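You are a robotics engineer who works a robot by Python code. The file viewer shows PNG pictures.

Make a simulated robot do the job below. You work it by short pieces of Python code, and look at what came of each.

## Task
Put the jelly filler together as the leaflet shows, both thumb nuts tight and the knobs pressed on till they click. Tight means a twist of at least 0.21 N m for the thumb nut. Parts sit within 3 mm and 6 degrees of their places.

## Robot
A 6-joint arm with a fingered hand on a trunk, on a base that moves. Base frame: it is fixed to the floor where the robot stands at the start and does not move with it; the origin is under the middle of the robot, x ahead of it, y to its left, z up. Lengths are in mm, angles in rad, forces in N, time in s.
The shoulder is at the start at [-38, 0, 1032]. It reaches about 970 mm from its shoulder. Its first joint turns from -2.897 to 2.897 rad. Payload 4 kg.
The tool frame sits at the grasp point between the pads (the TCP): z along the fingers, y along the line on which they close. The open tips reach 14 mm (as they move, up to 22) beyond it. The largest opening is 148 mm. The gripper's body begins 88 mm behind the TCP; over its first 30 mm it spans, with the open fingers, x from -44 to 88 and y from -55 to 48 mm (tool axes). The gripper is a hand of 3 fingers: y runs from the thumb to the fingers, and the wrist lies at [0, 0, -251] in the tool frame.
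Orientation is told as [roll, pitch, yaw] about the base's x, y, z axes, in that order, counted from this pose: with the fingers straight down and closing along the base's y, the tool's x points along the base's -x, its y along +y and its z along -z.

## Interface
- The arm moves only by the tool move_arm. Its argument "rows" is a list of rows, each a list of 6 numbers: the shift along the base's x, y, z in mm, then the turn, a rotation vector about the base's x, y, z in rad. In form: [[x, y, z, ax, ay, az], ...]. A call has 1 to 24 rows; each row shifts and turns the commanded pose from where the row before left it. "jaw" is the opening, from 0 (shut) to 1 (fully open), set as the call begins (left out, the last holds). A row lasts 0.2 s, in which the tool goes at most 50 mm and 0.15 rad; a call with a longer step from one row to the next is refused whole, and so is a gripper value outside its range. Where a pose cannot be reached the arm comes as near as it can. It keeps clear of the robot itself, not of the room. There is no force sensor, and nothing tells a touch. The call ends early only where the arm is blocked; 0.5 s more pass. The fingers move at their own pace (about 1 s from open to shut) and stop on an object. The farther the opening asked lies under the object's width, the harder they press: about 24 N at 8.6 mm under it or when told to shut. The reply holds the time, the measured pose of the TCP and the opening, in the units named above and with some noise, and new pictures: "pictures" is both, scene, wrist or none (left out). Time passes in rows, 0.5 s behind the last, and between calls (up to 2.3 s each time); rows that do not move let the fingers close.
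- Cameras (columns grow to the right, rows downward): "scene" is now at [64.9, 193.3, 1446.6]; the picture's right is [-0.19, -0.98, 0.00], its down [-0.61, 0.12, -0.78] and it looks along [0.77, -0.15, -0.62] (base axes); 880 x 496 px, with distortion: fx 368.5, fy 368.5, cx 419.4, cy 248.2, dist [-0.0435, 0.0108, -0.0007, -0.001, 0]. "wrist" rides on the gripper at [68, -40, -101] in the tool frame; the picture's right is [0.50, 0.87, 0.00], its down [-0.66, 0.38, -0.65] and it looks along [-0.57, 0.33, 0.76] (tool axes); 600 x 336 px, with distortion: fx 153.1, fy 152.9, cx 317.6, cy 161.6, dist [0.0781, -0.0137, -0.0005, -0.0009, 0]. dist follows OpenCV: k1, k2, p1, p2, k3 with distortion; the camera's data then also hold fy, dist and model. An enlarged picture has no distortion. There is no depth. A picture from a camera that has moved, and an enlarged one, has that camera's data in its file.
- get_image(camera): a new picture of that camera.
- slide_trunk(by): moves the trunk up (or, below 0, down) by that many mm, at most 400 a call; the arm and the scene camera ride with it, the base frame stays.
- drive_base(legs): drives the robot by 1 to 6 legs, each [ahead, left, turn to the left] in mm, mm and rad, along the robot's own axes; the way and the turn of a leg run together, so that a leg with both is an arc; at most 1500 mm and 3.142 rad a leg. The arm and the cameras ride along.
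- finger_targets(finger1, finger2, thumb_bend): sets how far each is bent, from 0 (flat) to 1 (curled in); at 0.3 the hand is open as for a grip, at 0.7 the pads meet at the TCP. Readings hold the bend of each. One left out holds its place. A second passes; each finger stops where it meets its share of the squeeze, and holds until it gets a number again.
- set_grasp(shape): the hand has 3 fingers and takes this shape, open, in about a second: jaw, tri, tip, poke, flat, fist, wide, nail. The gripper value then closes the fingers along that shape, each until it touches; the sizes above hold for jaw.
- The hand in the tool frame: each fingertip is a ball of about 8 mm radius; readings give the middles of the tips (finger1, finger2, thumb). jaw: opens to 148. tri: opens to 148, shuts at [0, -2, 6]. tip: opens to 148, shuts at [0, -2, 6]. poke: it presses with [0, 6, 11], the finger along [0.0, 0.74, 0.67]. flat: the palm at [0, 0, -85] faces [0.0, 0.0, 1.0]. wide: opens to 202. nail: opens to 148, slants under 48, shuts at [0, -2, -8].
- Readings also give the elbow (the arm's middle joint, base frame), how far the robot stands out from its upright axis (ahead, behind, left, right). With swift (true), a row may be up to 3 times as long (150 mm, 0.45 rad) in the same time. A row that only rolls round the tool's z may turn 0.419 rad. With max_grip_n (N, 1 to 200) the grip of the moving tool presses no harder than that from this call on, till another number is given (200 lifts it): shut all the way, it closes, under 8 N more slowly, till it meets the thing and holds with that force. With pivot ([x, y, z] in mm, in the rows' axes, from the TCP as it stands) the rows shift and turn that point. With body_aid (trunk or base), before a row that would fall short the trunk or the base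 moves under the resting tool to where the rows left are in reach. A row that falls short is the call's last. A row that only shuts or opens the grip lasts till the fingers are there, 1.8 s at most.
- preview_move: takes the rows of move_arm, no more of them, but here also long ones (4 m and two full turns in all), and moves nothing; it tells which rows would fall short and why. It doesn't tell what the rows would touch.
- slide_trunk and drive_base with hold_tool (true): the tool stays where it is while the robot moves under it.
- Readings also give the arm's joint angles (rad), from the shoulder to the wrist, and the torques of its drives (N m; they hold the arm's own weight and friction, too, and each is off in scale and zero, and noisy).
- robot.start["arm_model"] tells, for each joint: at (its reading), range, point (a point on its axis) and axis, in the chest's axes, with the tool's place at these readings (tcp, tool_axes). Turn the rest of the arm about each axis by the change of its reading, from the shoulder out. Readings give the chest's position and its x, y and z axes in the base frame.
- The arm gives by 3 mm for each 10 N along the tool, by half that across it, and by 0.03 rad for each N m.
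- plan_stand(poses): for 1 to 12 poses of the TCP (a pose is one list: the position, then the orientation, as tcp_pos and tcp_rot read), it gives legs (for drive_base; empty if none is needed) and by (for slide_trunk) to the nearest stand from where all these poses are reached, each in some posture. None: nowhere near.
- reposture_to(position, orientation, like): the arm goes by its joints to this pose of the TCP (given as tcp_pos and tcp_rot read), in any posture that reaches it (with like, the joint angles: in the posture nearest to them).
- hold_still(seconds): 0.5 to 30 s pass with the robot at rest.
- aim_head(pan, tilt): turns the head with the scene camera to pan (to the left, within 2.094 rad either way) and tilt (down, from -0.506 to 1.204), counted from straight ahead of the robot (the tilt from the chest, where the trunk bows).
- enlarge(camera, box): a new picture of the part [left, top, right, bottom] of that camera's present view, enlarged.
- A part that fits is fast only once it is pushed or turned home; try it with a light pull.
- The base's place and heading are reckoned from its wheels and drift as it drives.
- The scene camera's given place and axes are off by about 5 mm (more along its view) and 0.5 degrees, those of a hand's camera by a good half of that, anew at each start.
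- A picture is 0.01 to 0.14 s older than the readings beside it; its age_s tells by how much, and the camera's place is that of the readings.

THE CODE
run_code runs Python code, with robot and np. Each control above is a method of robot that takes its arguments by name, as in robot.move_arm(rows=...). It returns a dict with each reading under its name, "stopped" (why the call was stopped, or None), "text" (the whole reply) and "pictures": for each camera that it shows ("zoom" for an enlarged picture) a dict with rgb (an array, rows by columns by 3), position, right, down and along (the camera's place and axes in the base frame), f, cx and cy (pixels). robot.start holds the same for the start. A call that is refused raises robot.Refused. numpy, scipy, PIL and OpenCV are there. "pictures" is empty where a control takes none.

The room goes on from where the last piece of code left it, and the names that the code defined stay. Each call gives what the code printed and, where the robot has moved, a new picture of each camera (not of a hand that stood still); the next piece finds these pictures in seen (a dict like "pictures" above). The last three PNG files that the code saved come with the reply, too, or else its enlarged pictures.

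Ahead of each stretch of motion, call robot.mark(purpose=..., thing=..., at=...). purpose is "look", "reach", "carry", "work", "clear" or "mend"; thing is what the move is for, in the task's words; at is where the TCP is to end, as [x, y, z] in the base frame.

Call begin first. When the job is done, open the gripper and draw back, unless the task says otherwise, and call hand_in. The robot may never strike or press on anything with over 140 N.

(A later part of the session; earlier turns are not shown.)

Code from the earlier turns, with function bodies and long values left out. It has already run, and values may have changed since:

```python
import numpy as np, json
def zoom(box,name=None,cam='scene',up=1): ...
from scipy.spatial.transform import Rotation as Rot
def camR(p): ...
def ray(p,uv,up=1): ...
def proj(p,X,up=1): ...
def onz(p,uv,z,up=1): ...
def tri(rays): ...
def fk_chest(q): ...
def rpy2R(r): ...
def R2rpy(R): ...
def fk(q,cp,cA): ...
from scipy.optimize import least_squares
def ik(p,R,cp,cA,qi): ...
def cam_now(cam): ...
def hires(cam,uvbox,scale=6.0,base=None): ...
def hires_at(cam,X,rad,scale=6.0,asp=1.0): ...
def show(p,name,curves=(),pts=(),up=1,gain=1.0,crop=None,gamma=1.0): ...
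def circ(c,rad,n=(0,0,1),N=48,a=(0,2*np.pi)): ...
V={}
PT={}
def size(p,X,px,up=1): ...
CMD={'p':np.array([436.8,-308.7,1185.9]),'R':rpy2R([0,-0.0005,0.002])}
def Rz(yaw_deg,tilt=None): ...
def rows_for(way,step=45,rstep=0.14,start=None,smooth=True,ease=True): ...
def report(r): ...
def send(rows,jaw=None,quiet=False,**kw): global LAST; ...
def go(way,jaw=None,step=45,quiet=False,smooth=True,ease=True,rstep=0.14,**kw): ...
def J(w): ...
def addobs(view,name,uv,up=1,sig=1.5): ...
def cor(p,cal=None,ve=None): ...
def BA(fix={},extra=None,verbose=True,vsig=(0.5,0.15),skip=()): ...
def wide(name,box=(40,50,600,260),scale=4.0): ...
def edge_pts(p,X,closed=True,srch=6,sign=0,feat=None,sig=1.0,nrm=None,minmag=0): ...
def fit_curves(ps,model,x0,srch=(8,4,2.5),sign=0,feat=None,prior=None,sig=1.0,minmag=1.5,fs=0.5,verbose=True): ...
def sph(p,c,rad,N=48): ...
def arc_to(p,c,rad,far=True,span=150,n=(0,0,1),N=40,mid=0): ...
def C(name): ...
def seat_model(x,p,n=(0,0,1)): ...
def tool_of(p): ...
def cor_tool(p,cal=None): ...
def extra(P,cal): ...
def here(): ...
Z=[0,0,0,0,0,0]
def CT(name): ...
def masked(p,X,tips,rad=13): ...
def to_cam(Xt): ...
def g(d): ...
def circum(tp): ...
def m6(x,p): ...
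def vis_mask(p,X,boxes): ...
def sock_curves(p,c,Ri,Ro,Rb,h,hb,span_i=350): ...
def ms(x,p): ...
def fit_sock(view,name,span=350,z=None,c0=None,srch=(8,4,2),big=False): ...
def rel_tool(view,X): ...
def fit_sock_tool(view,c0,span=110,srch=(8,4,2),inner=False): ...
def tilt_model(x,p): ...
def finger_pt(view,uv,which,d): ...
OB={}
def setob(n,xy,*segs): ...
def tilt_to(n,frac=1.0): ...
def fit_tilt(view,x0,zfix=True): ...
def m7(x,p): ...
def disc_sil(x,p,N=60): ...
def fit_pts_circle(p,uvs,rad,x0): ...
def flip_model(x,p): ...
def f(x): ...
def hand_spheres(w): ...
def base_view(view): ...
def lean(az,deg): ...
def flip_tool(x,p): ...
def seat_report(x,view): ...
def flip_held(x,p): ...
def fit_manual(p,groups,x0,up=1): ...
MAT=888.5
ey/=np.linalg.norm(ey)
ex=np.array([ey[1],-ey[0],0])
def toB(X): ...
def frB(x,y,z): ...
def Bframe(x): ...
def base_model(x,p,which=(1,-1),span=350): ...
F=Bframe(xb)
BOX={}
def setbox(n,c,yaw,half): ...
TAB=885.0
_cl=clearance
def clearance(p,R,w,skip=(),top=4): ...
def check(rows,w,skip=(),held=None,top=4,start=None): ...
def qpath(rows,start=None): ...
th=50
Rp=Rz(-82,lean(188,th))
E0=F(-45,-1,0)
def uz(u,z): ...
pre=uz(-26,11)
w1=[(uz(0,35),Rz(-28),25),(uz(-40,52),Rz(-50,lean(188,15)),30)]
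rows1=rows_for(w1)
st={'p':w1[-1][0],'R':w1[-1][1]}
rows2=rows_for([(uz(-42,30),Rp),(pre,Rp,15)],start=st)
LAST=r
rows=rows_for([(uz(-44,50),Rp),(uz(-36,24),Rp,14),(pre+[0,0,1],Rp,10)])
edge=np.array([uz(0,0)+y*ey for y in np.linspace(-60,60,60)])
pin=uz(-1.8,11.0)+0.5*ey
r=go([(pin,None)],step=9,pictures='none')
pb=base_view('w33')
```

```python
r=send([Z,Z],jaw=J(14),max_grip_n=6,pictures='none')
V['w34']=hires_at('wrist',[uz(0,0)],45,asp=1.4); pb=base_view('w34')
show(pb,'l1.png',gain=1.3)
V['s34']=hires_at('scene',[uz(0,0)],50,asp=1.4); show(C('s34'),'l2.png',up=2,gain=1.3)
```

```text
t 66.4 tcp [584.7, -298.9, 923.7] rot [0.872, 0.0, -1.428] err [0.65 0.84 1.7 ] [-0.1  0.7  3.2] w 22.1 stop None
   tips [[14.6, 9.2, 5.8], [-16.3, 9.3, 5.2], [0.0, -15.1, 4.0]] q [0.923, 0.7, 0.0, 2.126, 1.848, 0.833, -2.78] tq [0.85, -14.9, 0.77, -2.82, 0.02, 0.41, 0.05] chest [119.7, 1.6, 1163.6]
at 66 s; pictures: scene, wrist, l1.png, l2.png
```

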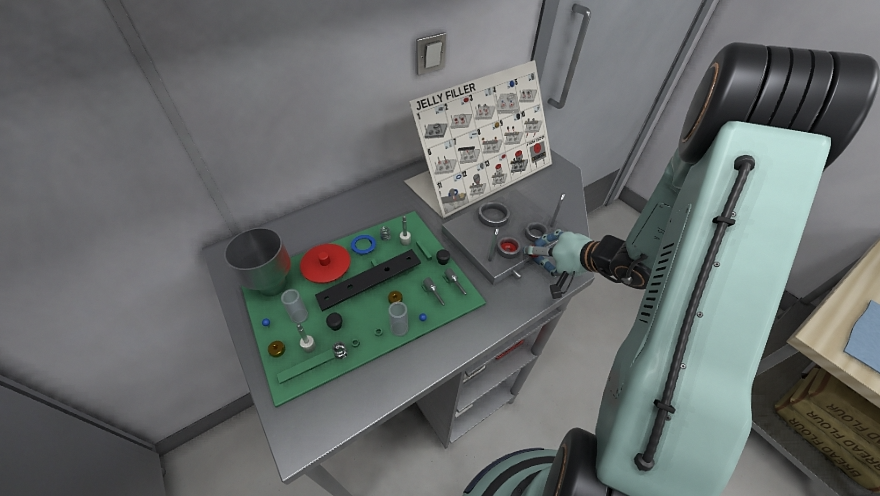

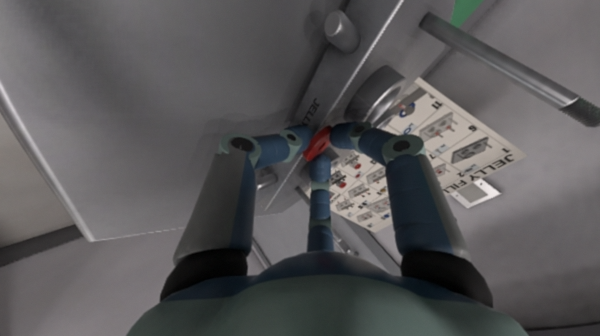

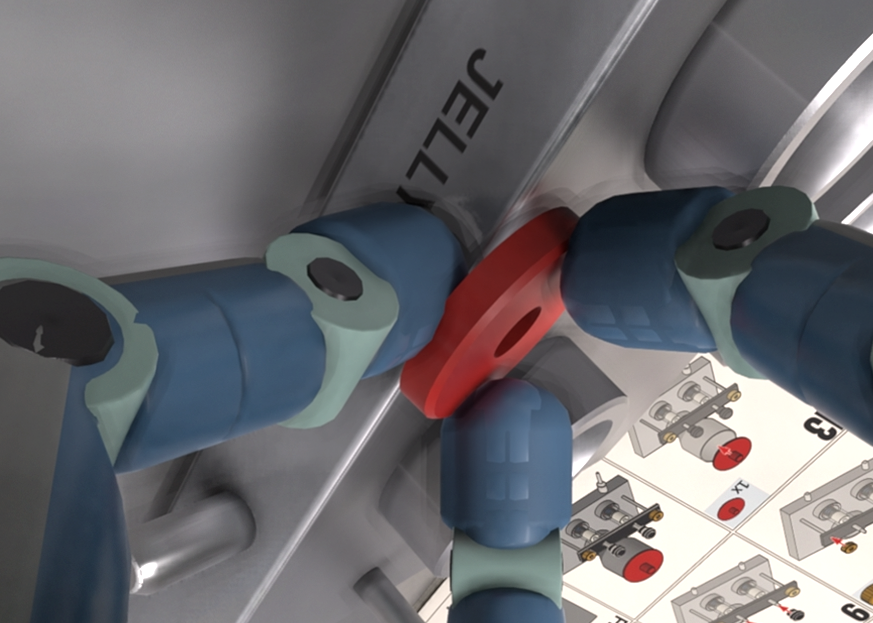

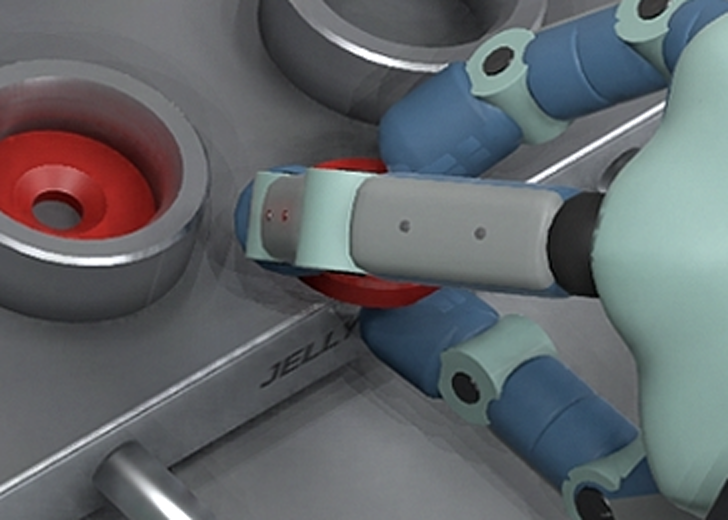

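```python
r=send([[0,0,2,0,0,0]]+[list(np.r_[-0.4*ex+[0,0,3],0,0,0])]*6,jaw=0.0,max_grip_n=8,pictures='none')
V['w35']=hires_at('wrist',[CMD['p']],45,asp=1.4); p=CT('w35')
show(p,'l1.png',gain=1.3,curves=[sph(p,t,8) for t in V['w35']['tips']])
V['s35']=hires_at('scene',[CMD['p']],50,asp=1.4); show(C('s35'),'l2.png',up=2,gain=1.3)
```

```text
t 68.3 tcp [581.5, -301.0, 942.3] rot [0.868, 0.001, -1.429] err [-0.17 -0.93  0.3 ] [0.3 4.8 2.2] w 3.7 stop None
   tips [[9.6, 5.6, 5.3], [-10.3, 6.1, 7.3], [0.2, -9.6, 6.6]] q [0.932, 0.648, 0.0, 2.14, 1.803, 0.826, -2.728] tq [0.66, -15.75, 0.65, -3.78, 0.19, 0.73, 0.07] chest [119.7, 1.6, 1163.6]
at 68 s; pictures: scene, wrist, l1.png, l2.png
```

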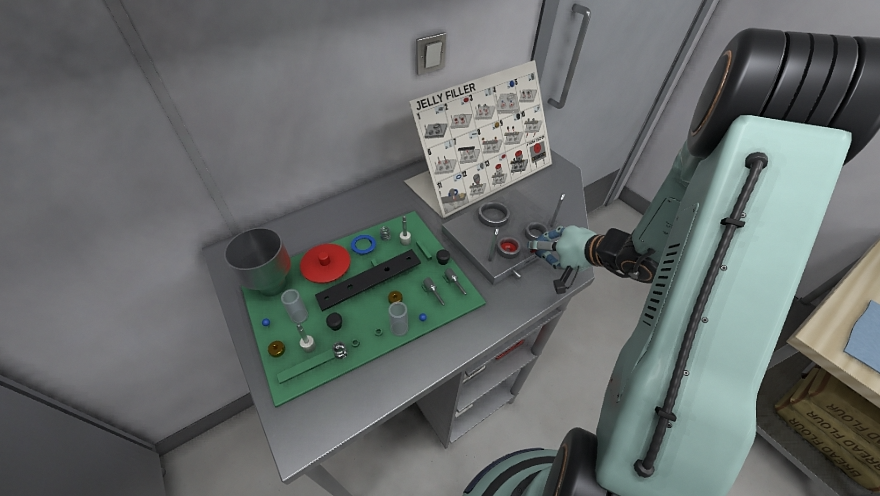

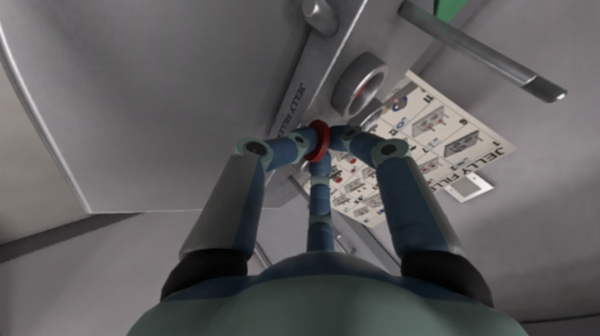

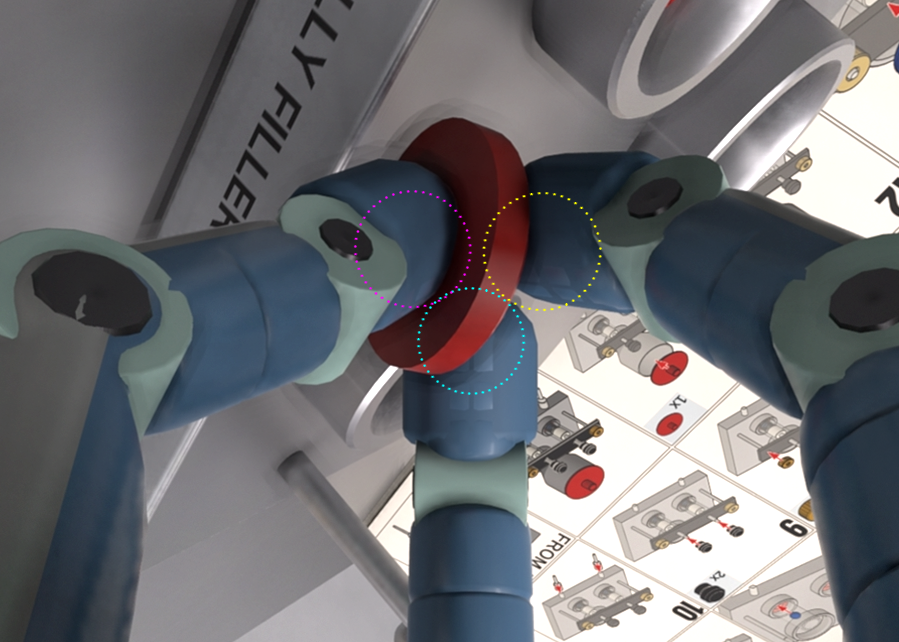

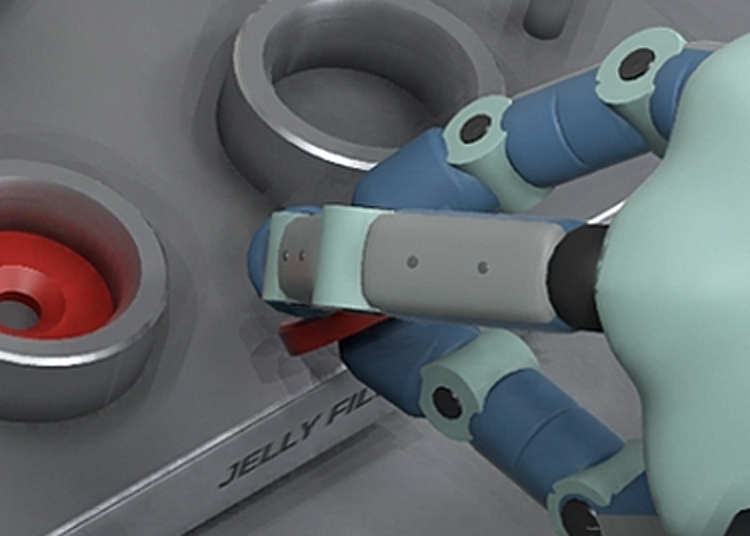

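```python
def fit_manual_n(p,groups,x0,nf,up=1):
    def f(x):
        n=nf(x); res=[]
        for uvs,rad,dep in groups:
            c=proj(p,circ(x[:3]-n*dep,rad,n,180),up); a=c; b=np.roll(c,-1,0)
            for u in np.array(uvs,float):
                t=np.clip(((u-a)*(b-a)).sum(1)/((b-a)**2).sum(1),0,1); d=a+t[:,None]*(b-a)-u; j=np.linalg.norm(d,axis=1).argmin()
                e=(b-a)[j]/np.linalg.norm((b-a)[j]); res.append(d[j][0]*e[1]-d[j][1]*e[0])
        return res
    s=least_squares(f,x0,x_scale=[1,1,1,.05,.05]); print('res',np.abs(s.fun).mean().round(2)); return s.x
nf=lambda x: np.array([x[3],-1,x[4]])/np.linalg.norm([x[3],-1,x[4]])
p=CT('w35')
G=[([(400,158),(430,127),(460,118),(488,147),(496,200),(487,255),(463,305),(440,340),(415,367),(385,365),(369,338)],18,0),([(500,132),(520,158),(528,200),(520,260),(497,312),(465,352)],18,5)]
xf=fit_manual_n(p,G,[0,-3,8,0,0],nf); nfv=nf(xf); print(xf,nfv)
show(p,'l1.png',gain=1.5,curves=[circ(xf[:3],18,nfv,90),circ(xf[:3]-5*nfv,18,nfv,90)],up=1.3)
for t in V['w35']['tips']:
    d=t-xf[:3]; h=d@nfv; print('tip over cone face',h.round(1),'radial',np.linalg.norm(d-h*nfv).round(1))
```

```text
res 1.6
[ 0.62 -8.66  8.66  0.   -0.28] [ 0.   -0.96 -0.27]
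tip over cone face -12.8 radial 11.4
tip over cone face -13.9 radial 12.1
tip over cone face 1.5 radial 1.8
at 68 s; pictures: l1.png
```

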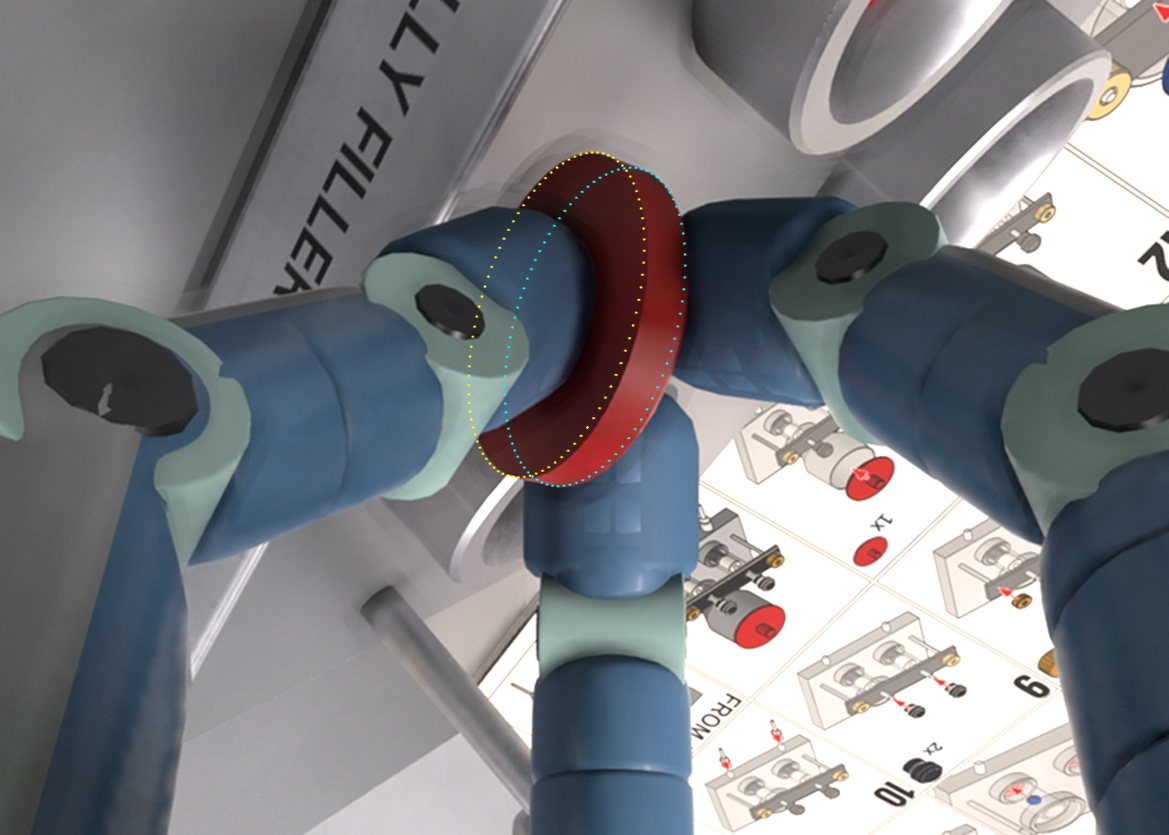

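```python
def dirv(az): return np.array([np.cos(np.radians(az)),np.sin(np.radians(az)),0])
def disc_pts(x): n=nf(x); return np.vstack([circ(x[:3],18,n,120),circ(x[:3]-5*n,18,n,120)])
sR=PT['sockR']+[1,1,0]; sR[2]=929.8
Rr=Rz(-65,lean(25,18))
D=disc_pts(xf)@Rr.T; out=(D@dirv(205)).max(); lat=(D@dirv(115)).mean(); low=D[:,2].min()
rel=sR+(19-out)*dirv(205)-lat*dirv(115)+[0,0,-1.5-low]
print(rel,'beta',np.degrees(np.arccos((Rr@nfv)[2])),clearance(rel,Rr,44),clearance(rel,Rr,6))
way=[(CMD['p']+[-4,0,28],Rz(-80,lean(188,36)),20),(rel+[-8,8,42],Rz(-69,lean(25,6)),20),(rel+[0,0,14],Rr,15)]
rows=rows_for(way); print(qpath(rows)[[0,4,8,-1]])
if check(rows,6)>4:
    robot.mark(purpose='carry',thing='valve seat',at=rel.tolist())
    r=send(rows,pictures='none')
    V['w36']=hires_at('wrist',[CMD['p'],sR],45,asp=1.3); pb=base_view('w36'); Dw=CMD['p']+disc_pts(xf)@CMD['R'].T
    show(pb,'l1.png',gain=1.3,curves=[circ(sR,21.3),Dw[:120],Dw[120:]])
    V['s36']=hires_at('scene',[CMD['p'],sR],45,asp=1.3); show(C('s36'),'l2.png',up=2,gain=1.3,curves=[circ(PT['sockR'],21.3),Dw[:120],Dw[120:]])
```

```text
[ 637.55 -337.89  951.64] beta 56.49700075739748 [(3.5, 'sockR', 'f2'), (20.1, 'sockL', 'f1'), (21.3, 'plate', 'f1'), (27.4, 'rodR', 'f2')] [(5.6, 'sockR', 'f1'), (24.2, 'plate', 'f1'), (30.6, 'rodR', 'f2'), (33.3, 'sockL', 'f1')]
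[[ 0.91  0.6   2.14  1.74  0.75 -2.65  0.  ]
 [ 0.73  0.52  1.83  0.54  0.59 -1.41  0.  ]
 [ 0.55  0.75  1.33 -0.11  1.09 -0.89  0.  ]
 [ 0.51  0.86  1.19 -0.23  1.21 -0.85  0.  ]]
clear: [(11.9, 'plate', 'th', 0), (19.6, 'sockR', 'f1', 10), (19.8, 'sockL', 'f1', 0), (27.4, 'rodR', 'f2', 6)]
t 70.9 tcp [637.2, -339.3, 965.9] rot [-0.316, 0.004, -1.136] err [-0.35 -1.41  0.26] [ 2.8  3.4 -1.5] w 1.9 stop None
   tips [[6.4, 4.4, 4.9], [-4.8, 3.3, 5.5], [0.1, -10.1, 6.0]] q [0.513, 0.855, 0.0, 1.192, -0.225, 1.218, -0.848] tq [0.61, -21.52, 0.34, -6.82, -0.36, 0.26, 0.07] chest [119.8, 1.6, 1163.6]
at 71 s; pictures: scene, wrist, l1.png, l2.png
```

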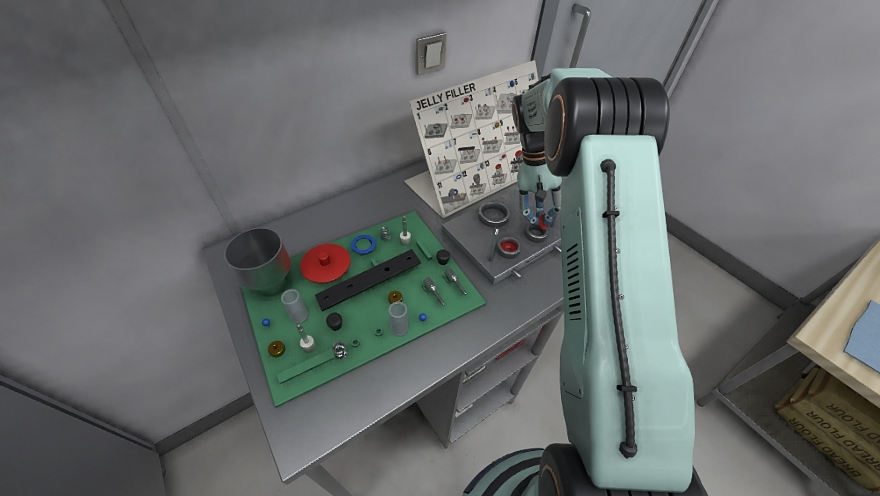

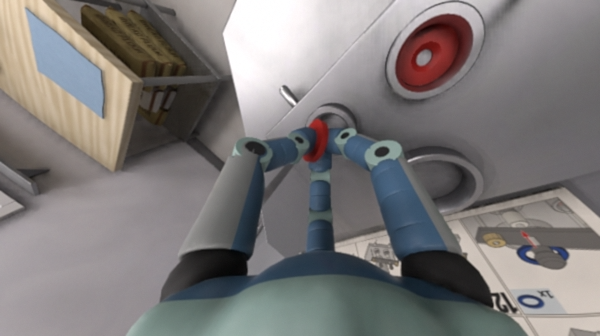

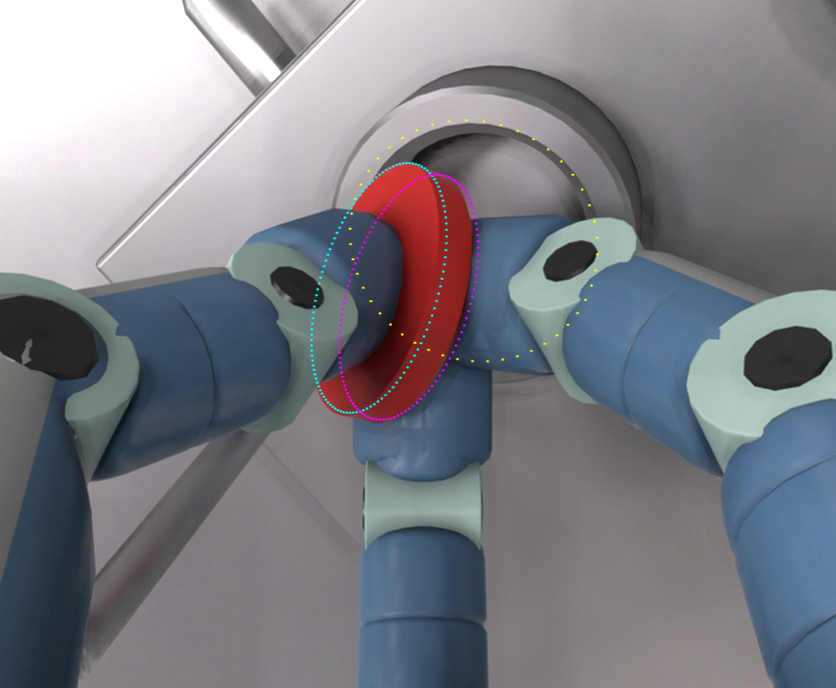

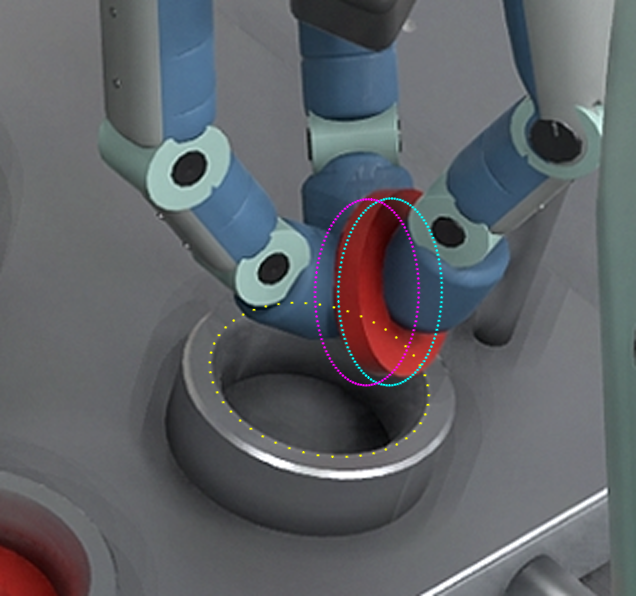

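```python
pb=base_view('w36'); ps_=C('s36')
def msock(x,p): return [(arc_to(p,x[:3],21.3,False,85,mid=12),{}),(arc_to(p,x[:3]-[0,0,18.1],27.1,False,80,mid=25),{})]
V['w36b']=hires_at('wrist',[PT['sockL']],35); pL=base_view('w36b')
xL=fit_curves(pL,lambda x,p:[(arc_to(p,x[:3],21.3,False,350,N=60),{})],PT['sockL']+[2,0,0],srch=(24,12,6,2))
xR=fit_curves(pb,msock,xL-90*ey,srch=(8,4,2),prior=lambda y:[(y[2]-xL[2])*3]); print('from L',xL-90*ey)
p=CT('w36')
G=[([(355,205),(385,170),(410,165),(432,185),(441,240),(430,300),(405,355),(375,398),(345,414),(322,402)],18,0),([(450,185),(467,210),(470,260),(457,320),(430,375),(395,413)],18,5)]
xf2=fit_manual_n(p,G,xf,nf); print(xf2,nf(xf2))
Dw=CMD['p']+disc_pts(xf2)@CMD['R'].T
show(pb,'l1.png',gain=1.3,curves=[circ(xR,21.3),Dw[:120],Dw[120:]])
Ds=Dw-xR+PT['sockR']
show(ps_,'l2.png',up=2,gain=1.3,curves=[circ(PT['sockR'],21.3),Ds[:120],Ds[120:]])
print('nose radial',((Dw-xR)@dirv(205)).max(),'lat',((Dw-xR)@dirv(115)).mean(),'low',(Dw-xR)[:,2].min())
```

```text
fit [ 623.75 -247.87  926.03] n 60 / 60 med 0.17 inl 1.0
  fit [ 637.36 -339.41  922.8 ] n 79 / 80 med 0.22 inl 1.0
from L [ 636.1  -337.02  926.03]
res 1.05
[-0.15 -8.95  9.05  0.   -0.24] [ 0.   -0.97 -0.24]
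nose radial 19.963263330504937 lat 1.1443058152860541 low 19.049094383096417
at 71 s; pictures: l1.png, l2.png
```

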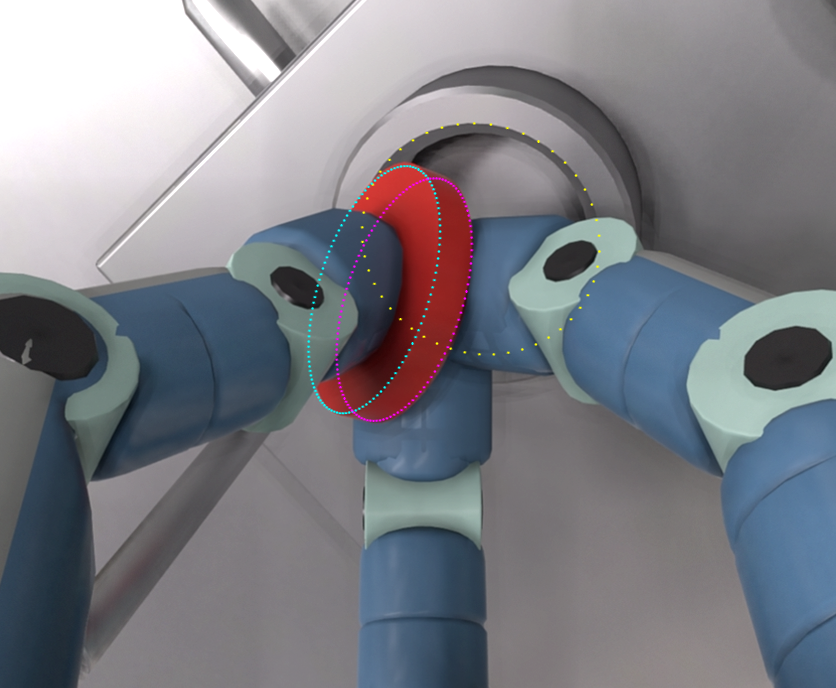

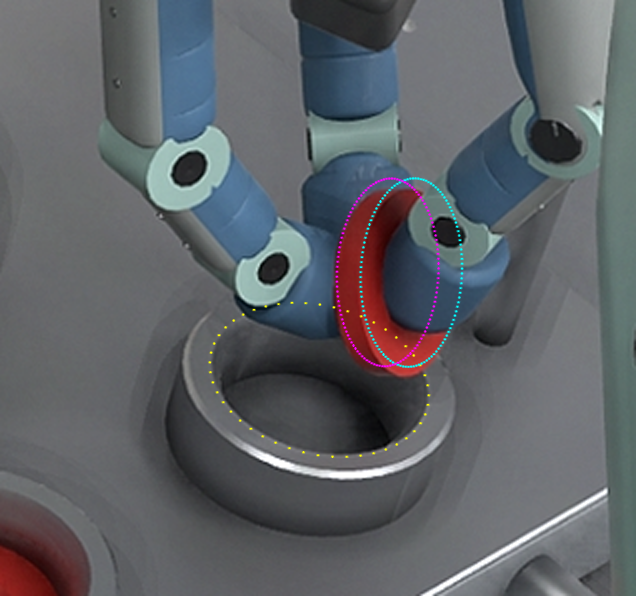

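```python
r=go([(CMD['p']+1.2*dirv(25)+[0,0,-17.3],None)],step=8,pictures='none')
V['w37']=hires_at('wrist',[CMD['p'],sR],40,asp=1.3); show(V['w37'],'l1.png',gain=1.3)
V['s37']=hires_at('scene',[CMD['p'],sR],35,asp=1.3); show(C('s37'),'l2.png',up=3,gain=1.4)
```

```text
t 71.8 tcp [637.8, -338.6, 949.3] rot [-0.313, 0.004, -1.139] err [-0.84 -1.22  0.96] [ 4.1  0.6 -4.5] w 1.9 stop None
   tips [[6.4, 4.4, 4.9], [-4.8, 3.3, 5.5], [0.1, -10.1, 6.0]] q [0.508, 0.883, 0.0, 1.192, -0.227, 1.19, -0.838] tq [0.68, -21.88, 0.5, -6.5, -0.38, 0.16, 0.09] chest [119.8, 1.6, 1163.6]
at 72 s; pictures: scene, wrist, l1.png, l2.png
```

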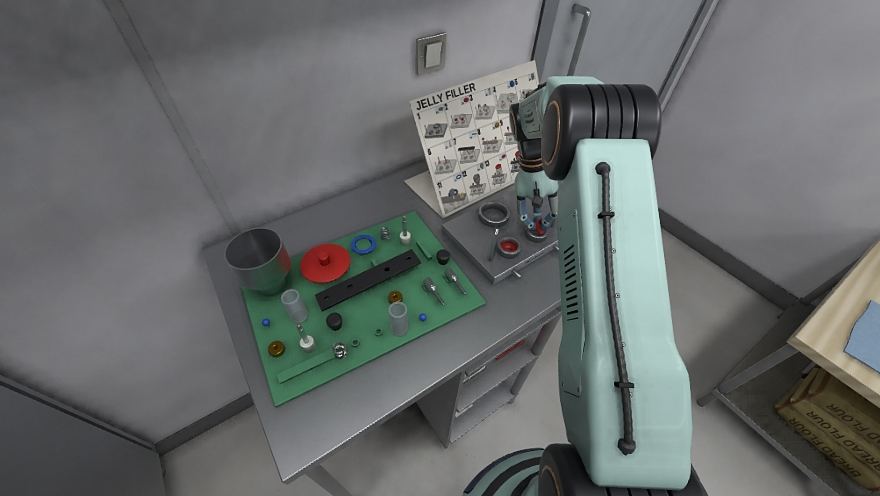

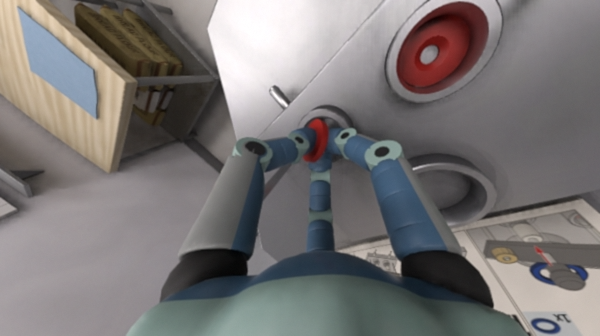

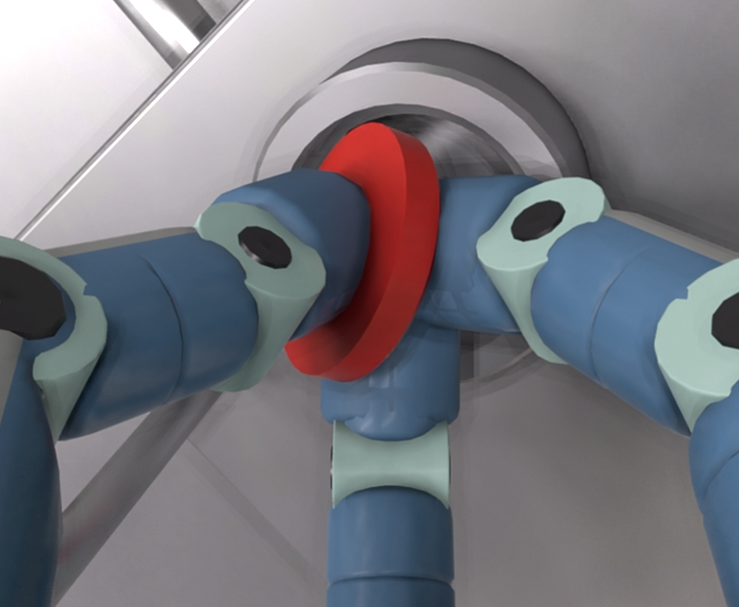

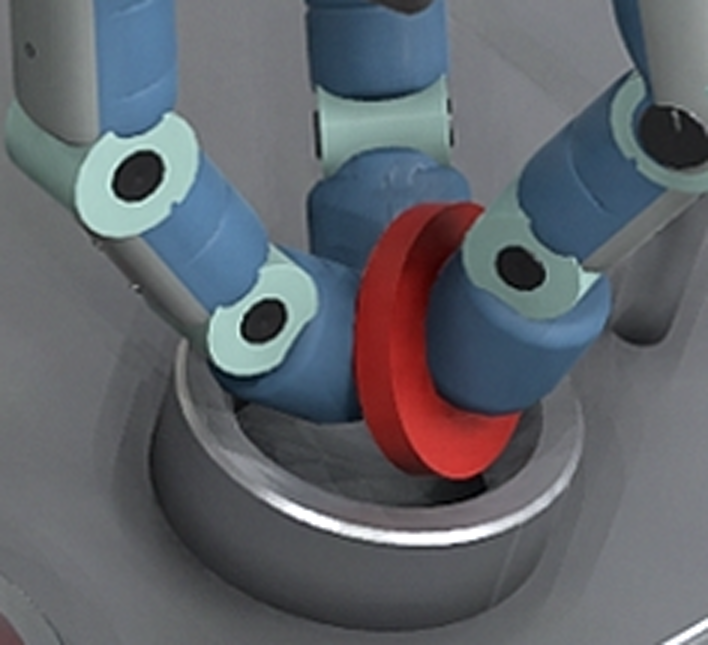

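```python
robot.mark(purpose='clear',thing='valve seat',at=(CMD['p']+[0,0,35]).tolist())
r=send([Z],jaw=J(20),pictures='none',quiet=True)
r=send([Z,[0,0,2,0,0,0],Z],jaw=J(50),pictures='none')
V['w38']=hires_at('wrist',[sR],45,asp=1.3); show(V['w38'],'l1.png',gain=1.3)
V['s38']=hires_at('scene',[sR],40,asp=1.3); show(C('s38'),'l2.png',up=3,gain=1.4)
```

```text
t 74.0 tcp [638.0, -338.5, 951.5] rot [-0.313, 0.004, -1.139] err [-0.64 -1.12  1.16] [ 4.1  0.6 -4.5] w 49.8 stop None
   tips [[29.2, 15.9, 5.8], [-29.2, 17.0, 6.3], [-0.4, -32.9, 6.8]] q [0.51, 0.878, 0.0, 1.194, -0.225, 1.194, -0.84] tq [0.64, -21.37, 0.46, -6.62, -0.3, 0.22, 0.05] chest [119.7, 1.6, 1163.6]
at 74 s; pictures: scene, wrist, l1.png, l2.png
```

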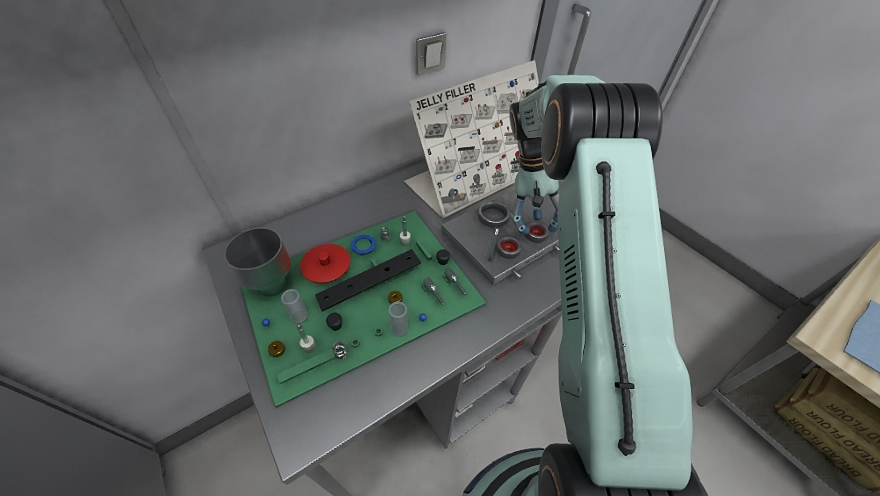

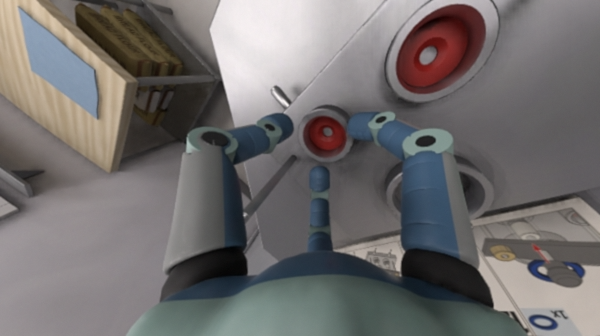

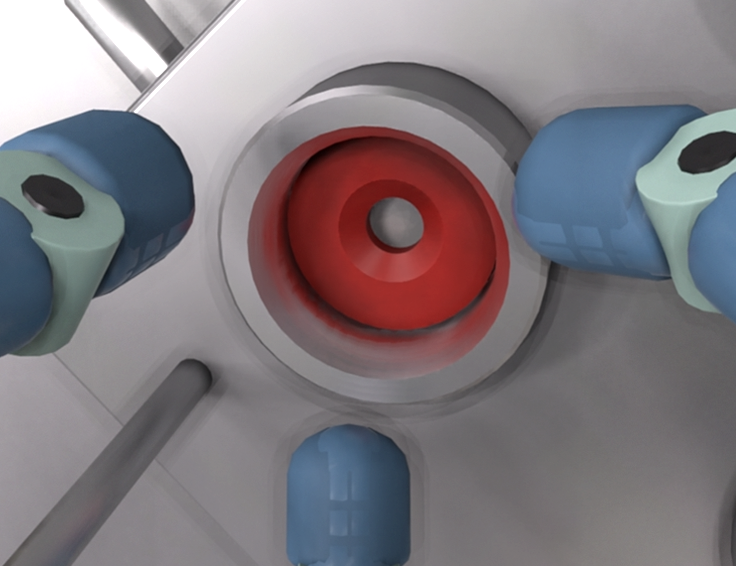

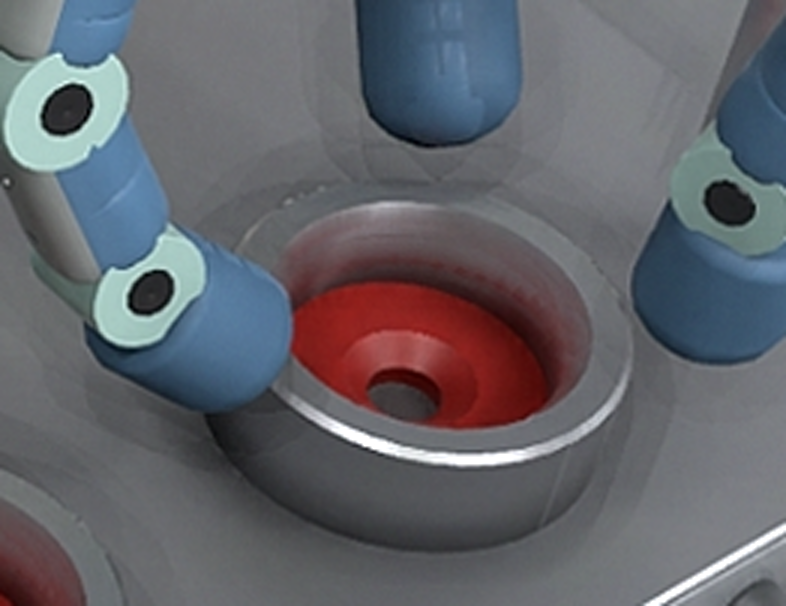

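```python
def mv(way,w,purpose,thing,jaw=None,skip=(),held=None,minclear=3.0,step=45,ease=True,smooth=True,rstep=0.14,**kw):
    rows=rows_for(way,step,rstep=rstep,smooth=smooth,ease=ease)
    if check(rows,w,skip,held)<minclear: raise RuntimeError('too close, not moved')
    robot.mark(purpose=purpose,thing=thing,at=[float(v) for v in way[-1][0]])
    return send(rows,jaw=None if jaw is None else J(jaw),pictures='none',**kw)
tR=PT['tubeRbot']
way=[(CMD['p']+[-3,0,45],Rz(-60,lean(25,10)),30),([600,-260,1050],Rz(-50)),([570,-120,1045],Rz(-45)),([tR[0],tR[1]-10,1005],Rz(-45)),([tR[0],tR[1],982],Rz(-45),20)]
r=mv(way,52,'reach','tube',jaw=52,max_grip_n=10)
V['w39']=hires_at('wrist',[[tR[0],tR[1],963],tR],42,asp=1.3); pb=base_view('w39')
show(pb,'l1.png',gain=1.2,curves=[circ([tR[0],tR[1],963],17.75),circ([tR[0],tR[1],963],14),circ([tR[0],tR[1],MAT],17.75)])
```

```text
clear: [(7.5, 'sockR', 'f2', 0), (11.8, 'tubeR', 'f2', 13), (15.9, 'rodL', 'f2', 6), (19.9, 'sockL', 'f1', 0)]
t 77.2 tcp [552.1, 55.4, 982.9] rot [0.0, 0.001, -0.784] err [ 0.08 -0.91  0.9 ] [0.7 0.7 1.4] w 51.1 stop None
   tips [[30.0, 15.9, 6.1], [-30.1, 17.2, 6.7], [-0.7, -33.5, 6.7]] q [-0.133, 0.297, 0.0, 2.142, -0.017, 0.618, -0.641] tq [-0.23, -13.16, 0.56, -5.17, 0.02, -0.09, 0.04] chest [119.8, 1.6, 1163.6]
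at 77 s; pictures: scene, wrist, l1.png
```

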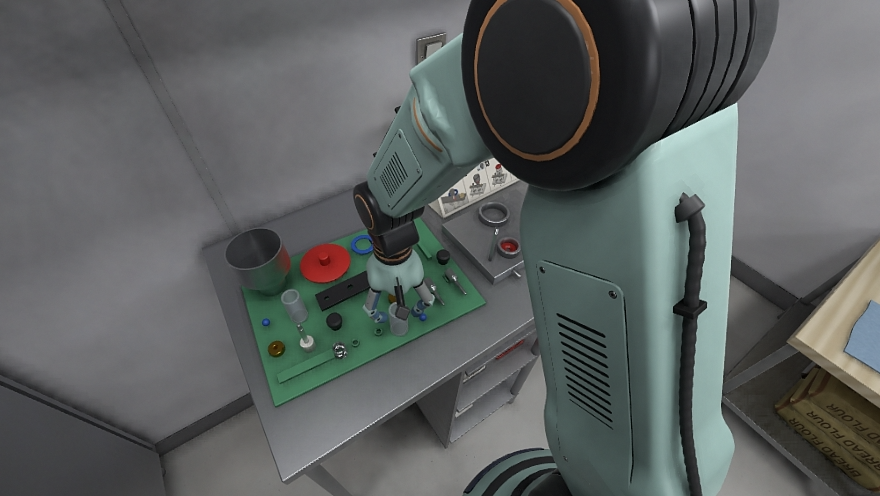

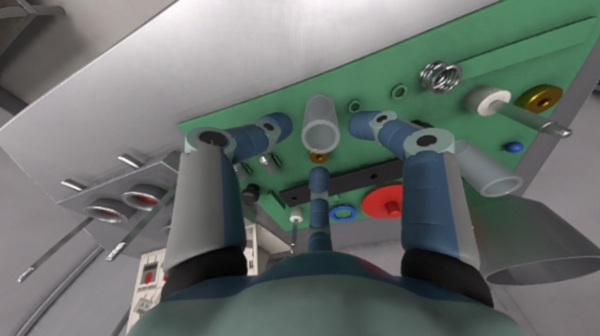

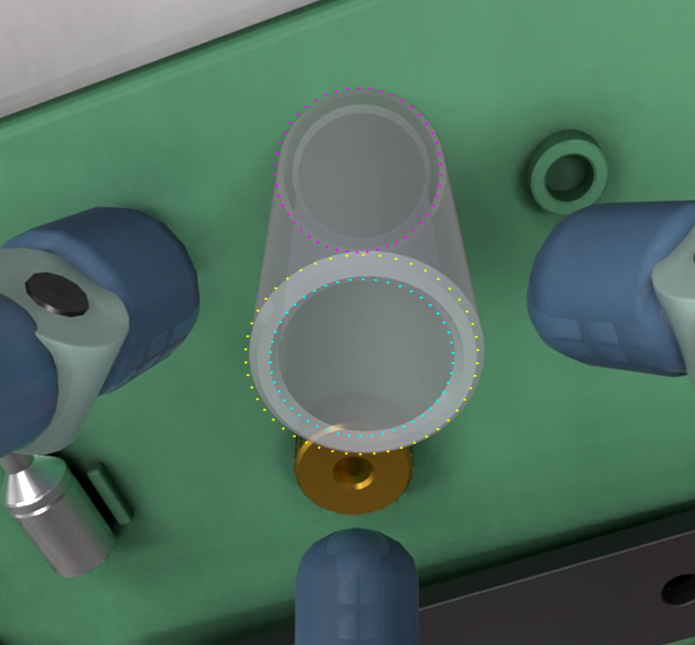

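```python
def tube_model(x,p):
    return [(arc_to(p,[x[0],x[1],x[2]-0.5],x[3],True,170),{}),(arc_to(p,[x[0],x[1],x[4]+0.5],x[3],False,170),{})]
xt_=fit_curves(pb,tube_model,[tR[0],tR[1]+0.6,963,17.9,MAT],srch=(6,3,2),prior=lambda y:[(y[4]-MAT+0.5)*3])
show(pb,'l1.png',gain=1.2,curves=[c[0] for c in tube_model(xt_,pb)])
r=mv([([xt_[0],xt_[1],954],None)],52,'reach','tube',step=14,minclear=2)
r=send([Z,Z],jaw=J(29),max_grip_n=10,pictures='none'); print(circum(LAST['fingertips']))
V['w40']=hires_at('wrist',[[tR[0],tR[1],963],tR],42,asp=1.3); p=CT('w40')
show(p,'l2.png',gain=1.2,curves=[circ([0,0,-9],17.9),circ([0,0,65.5],17.9)])
```

```text
fit [552.94  56.85 961.7   18.14 888.  ] n 77 / 80 med 0.13 inl 1.0
clear: [(7.4, 'tubeR', 'th', 2), (40.9, 'nutR', 'f2', 2), (43.3, 'ballR', 'th', 2), (45.0, 'ringB', 'f1', 2)]
t 78.2 tcp [553.1, 55.2, 953.7] rot [0.0, 0.003, -0.784] err [ 0.16 -1.65 -0.3 ] [2.1 2.1 1.4] w 51.1 stop None
   tips [[30.0, 15.9, 6.1], [-30.1, 17.2, 6.7], [-0.7, -33.5, 6.7]] q [-0.131, 0.358, 0.0, 2.155, -0.016, 0.543, -0.641] tq [-0.51, -12.96, 0.37, -4.7, -0.05, -0.03, 0.08] chest [119.9, 1.6, 1163.6]
t 79.5 tcp [553.0, 54.8, 953.9] rot [0.002, 0.001, -0.784] err [ 0.06 -2.05 -0.1 ] [ 2.1 -0.7  1.4] w 33.1 stop None
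   tips [[19.2, 10.4, 4.9], [-20.2, 11.3, 5.8], [0.2, -22.8, 5.0]] q [-0.131, 0.36, 0.0, 2.157, -0.016, 0.539, -0.641] tq [-0.51, -12.85, 0.41, -4.83, -0.04, 0.0, 0.07] chest [119.7, 1.6, 1163.6]
(array([-0.75, -0.22]), np.float64(22.602129034804623))
at 80 s; pictures: scene, wrist, l1.png, l2.png
```

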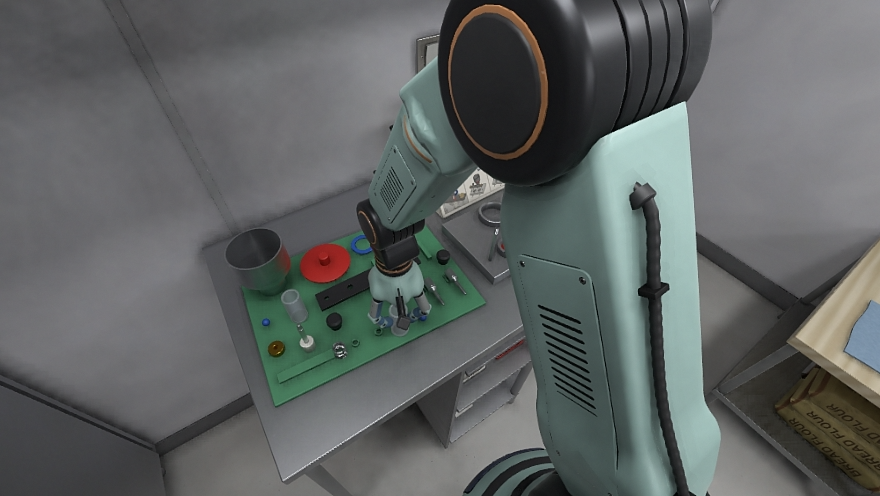

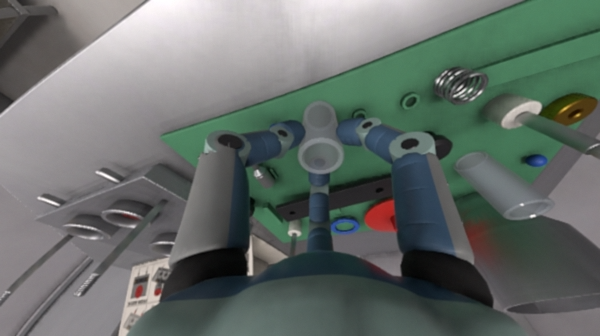

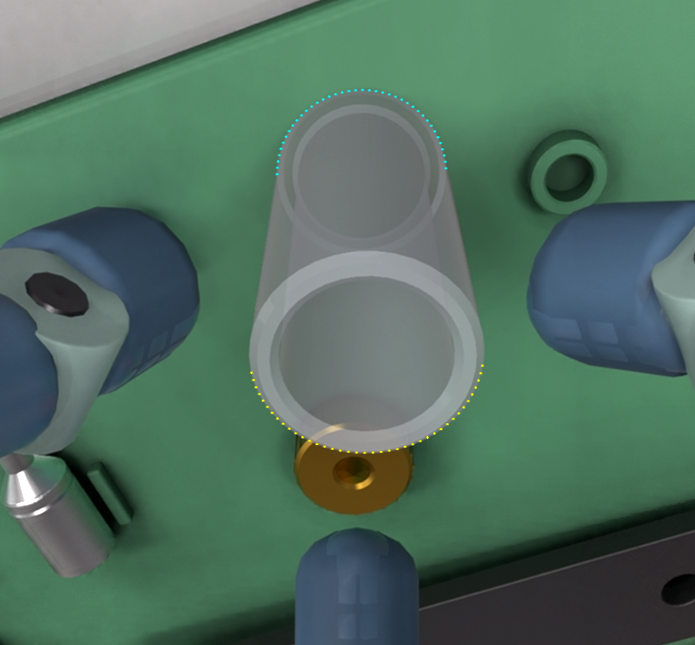

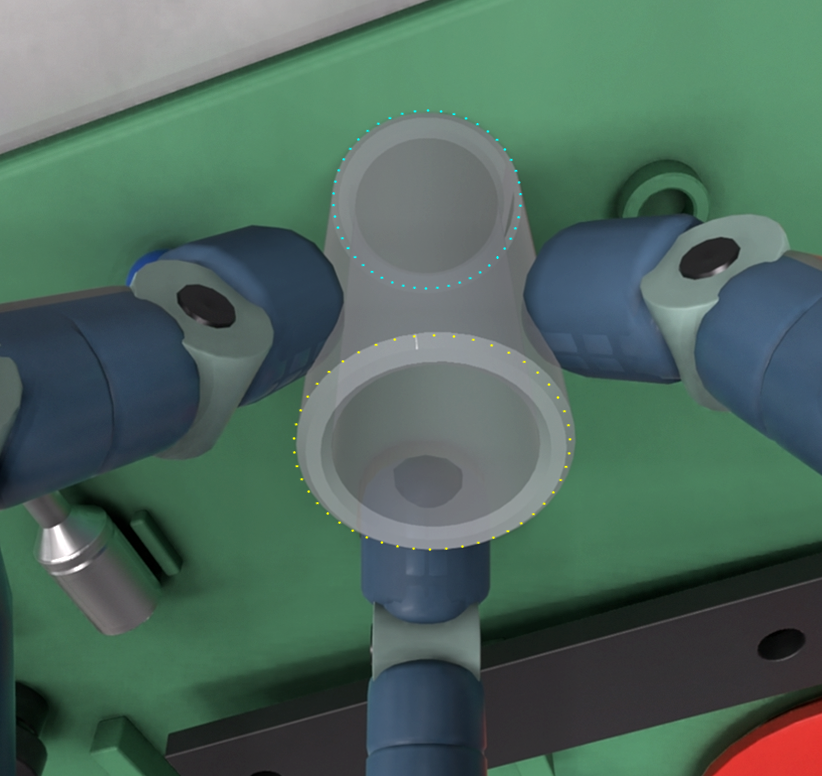

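```python
OB.pop('tubeR')
sR=PT['sockR']+[1,1,0]
way=[(CMD['p']+[0,0,18],None,12),([556,20,1015],None,35),([566,-170,1042],None),([600,-300,1040],None),([sR[0],sR[1],1028],None,30),([sR[0],sR[1],1010],None,15)]
r=mv(way,32,'carry','tube',held=(18,66),skip=('ringB','ballR'))
V['w41']=hires_at('wrist',[CMD['p']+[0,0,10],sR],50,asp=1.3); pb=base_view('w41'); p=CT('w41')
def tube_held(x,p):
    a=np.array([x[3],x[4],1.]);a/=np.linalg.norm(a); top=x[:3]; bot=top+a*74
    return [(arc_to(p,top+a*0.4,18.05,True,40,-a,mid=m_),{}) for m_ in (-65,65)]+[(arc_to(p,top+a*0.4,18.05,False,100,-a),{}),(arc_to(p,bot-a*0.5,18.05,False,150,-a),{})]
xh=fit_curves(p,tube_held,[0,0,-9,0,0],srch=(6,3,2))
show(p,'l1.png',gain=1.2,curves=[c[0] for c in tube_held(xh,p)],up=1.3)
V['s41']=hires_at('scene',[CMD['p'],sR],45,asp=1.3); show(C('s41'),'l2.png',up=2,gain=1.4)
```

```text
clear: [(14.0, 'sockR', 'held', 14), (14.8, 'rodL', 'f2', 8), (29.6, 'rodR', 'th', 14), (34.1, 'nutR', 'held', 2)]
t 83.0 tcp [636.1, -338.6, 1011.6] rot [0.002, 0.003, -0.784] err [ 0.48 -0.49  1.6 ] [3.5 0.7 1.4] w 33.3 stop None
   tips [[19.2, 10.4, 4.9], [-20.5, 12.0, 5.4], [0.2, -22.8, 5.0]] q [0.625, 0.672, 0.0, 1.381, 0.061, 1.023, -1.44] tq [1.0, -19.72, 0.4, -6.86, -0.05, -0.01, 0.04] chest [119.7, 1.6, 1163.6]
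  fit [ 0.07  0.74 -8.26 -0.01 -0.01] n 120 / 160 med 0.27 inl 0.88
at 83 s; pictures: scene, wrist, l1.png, l2.png
```

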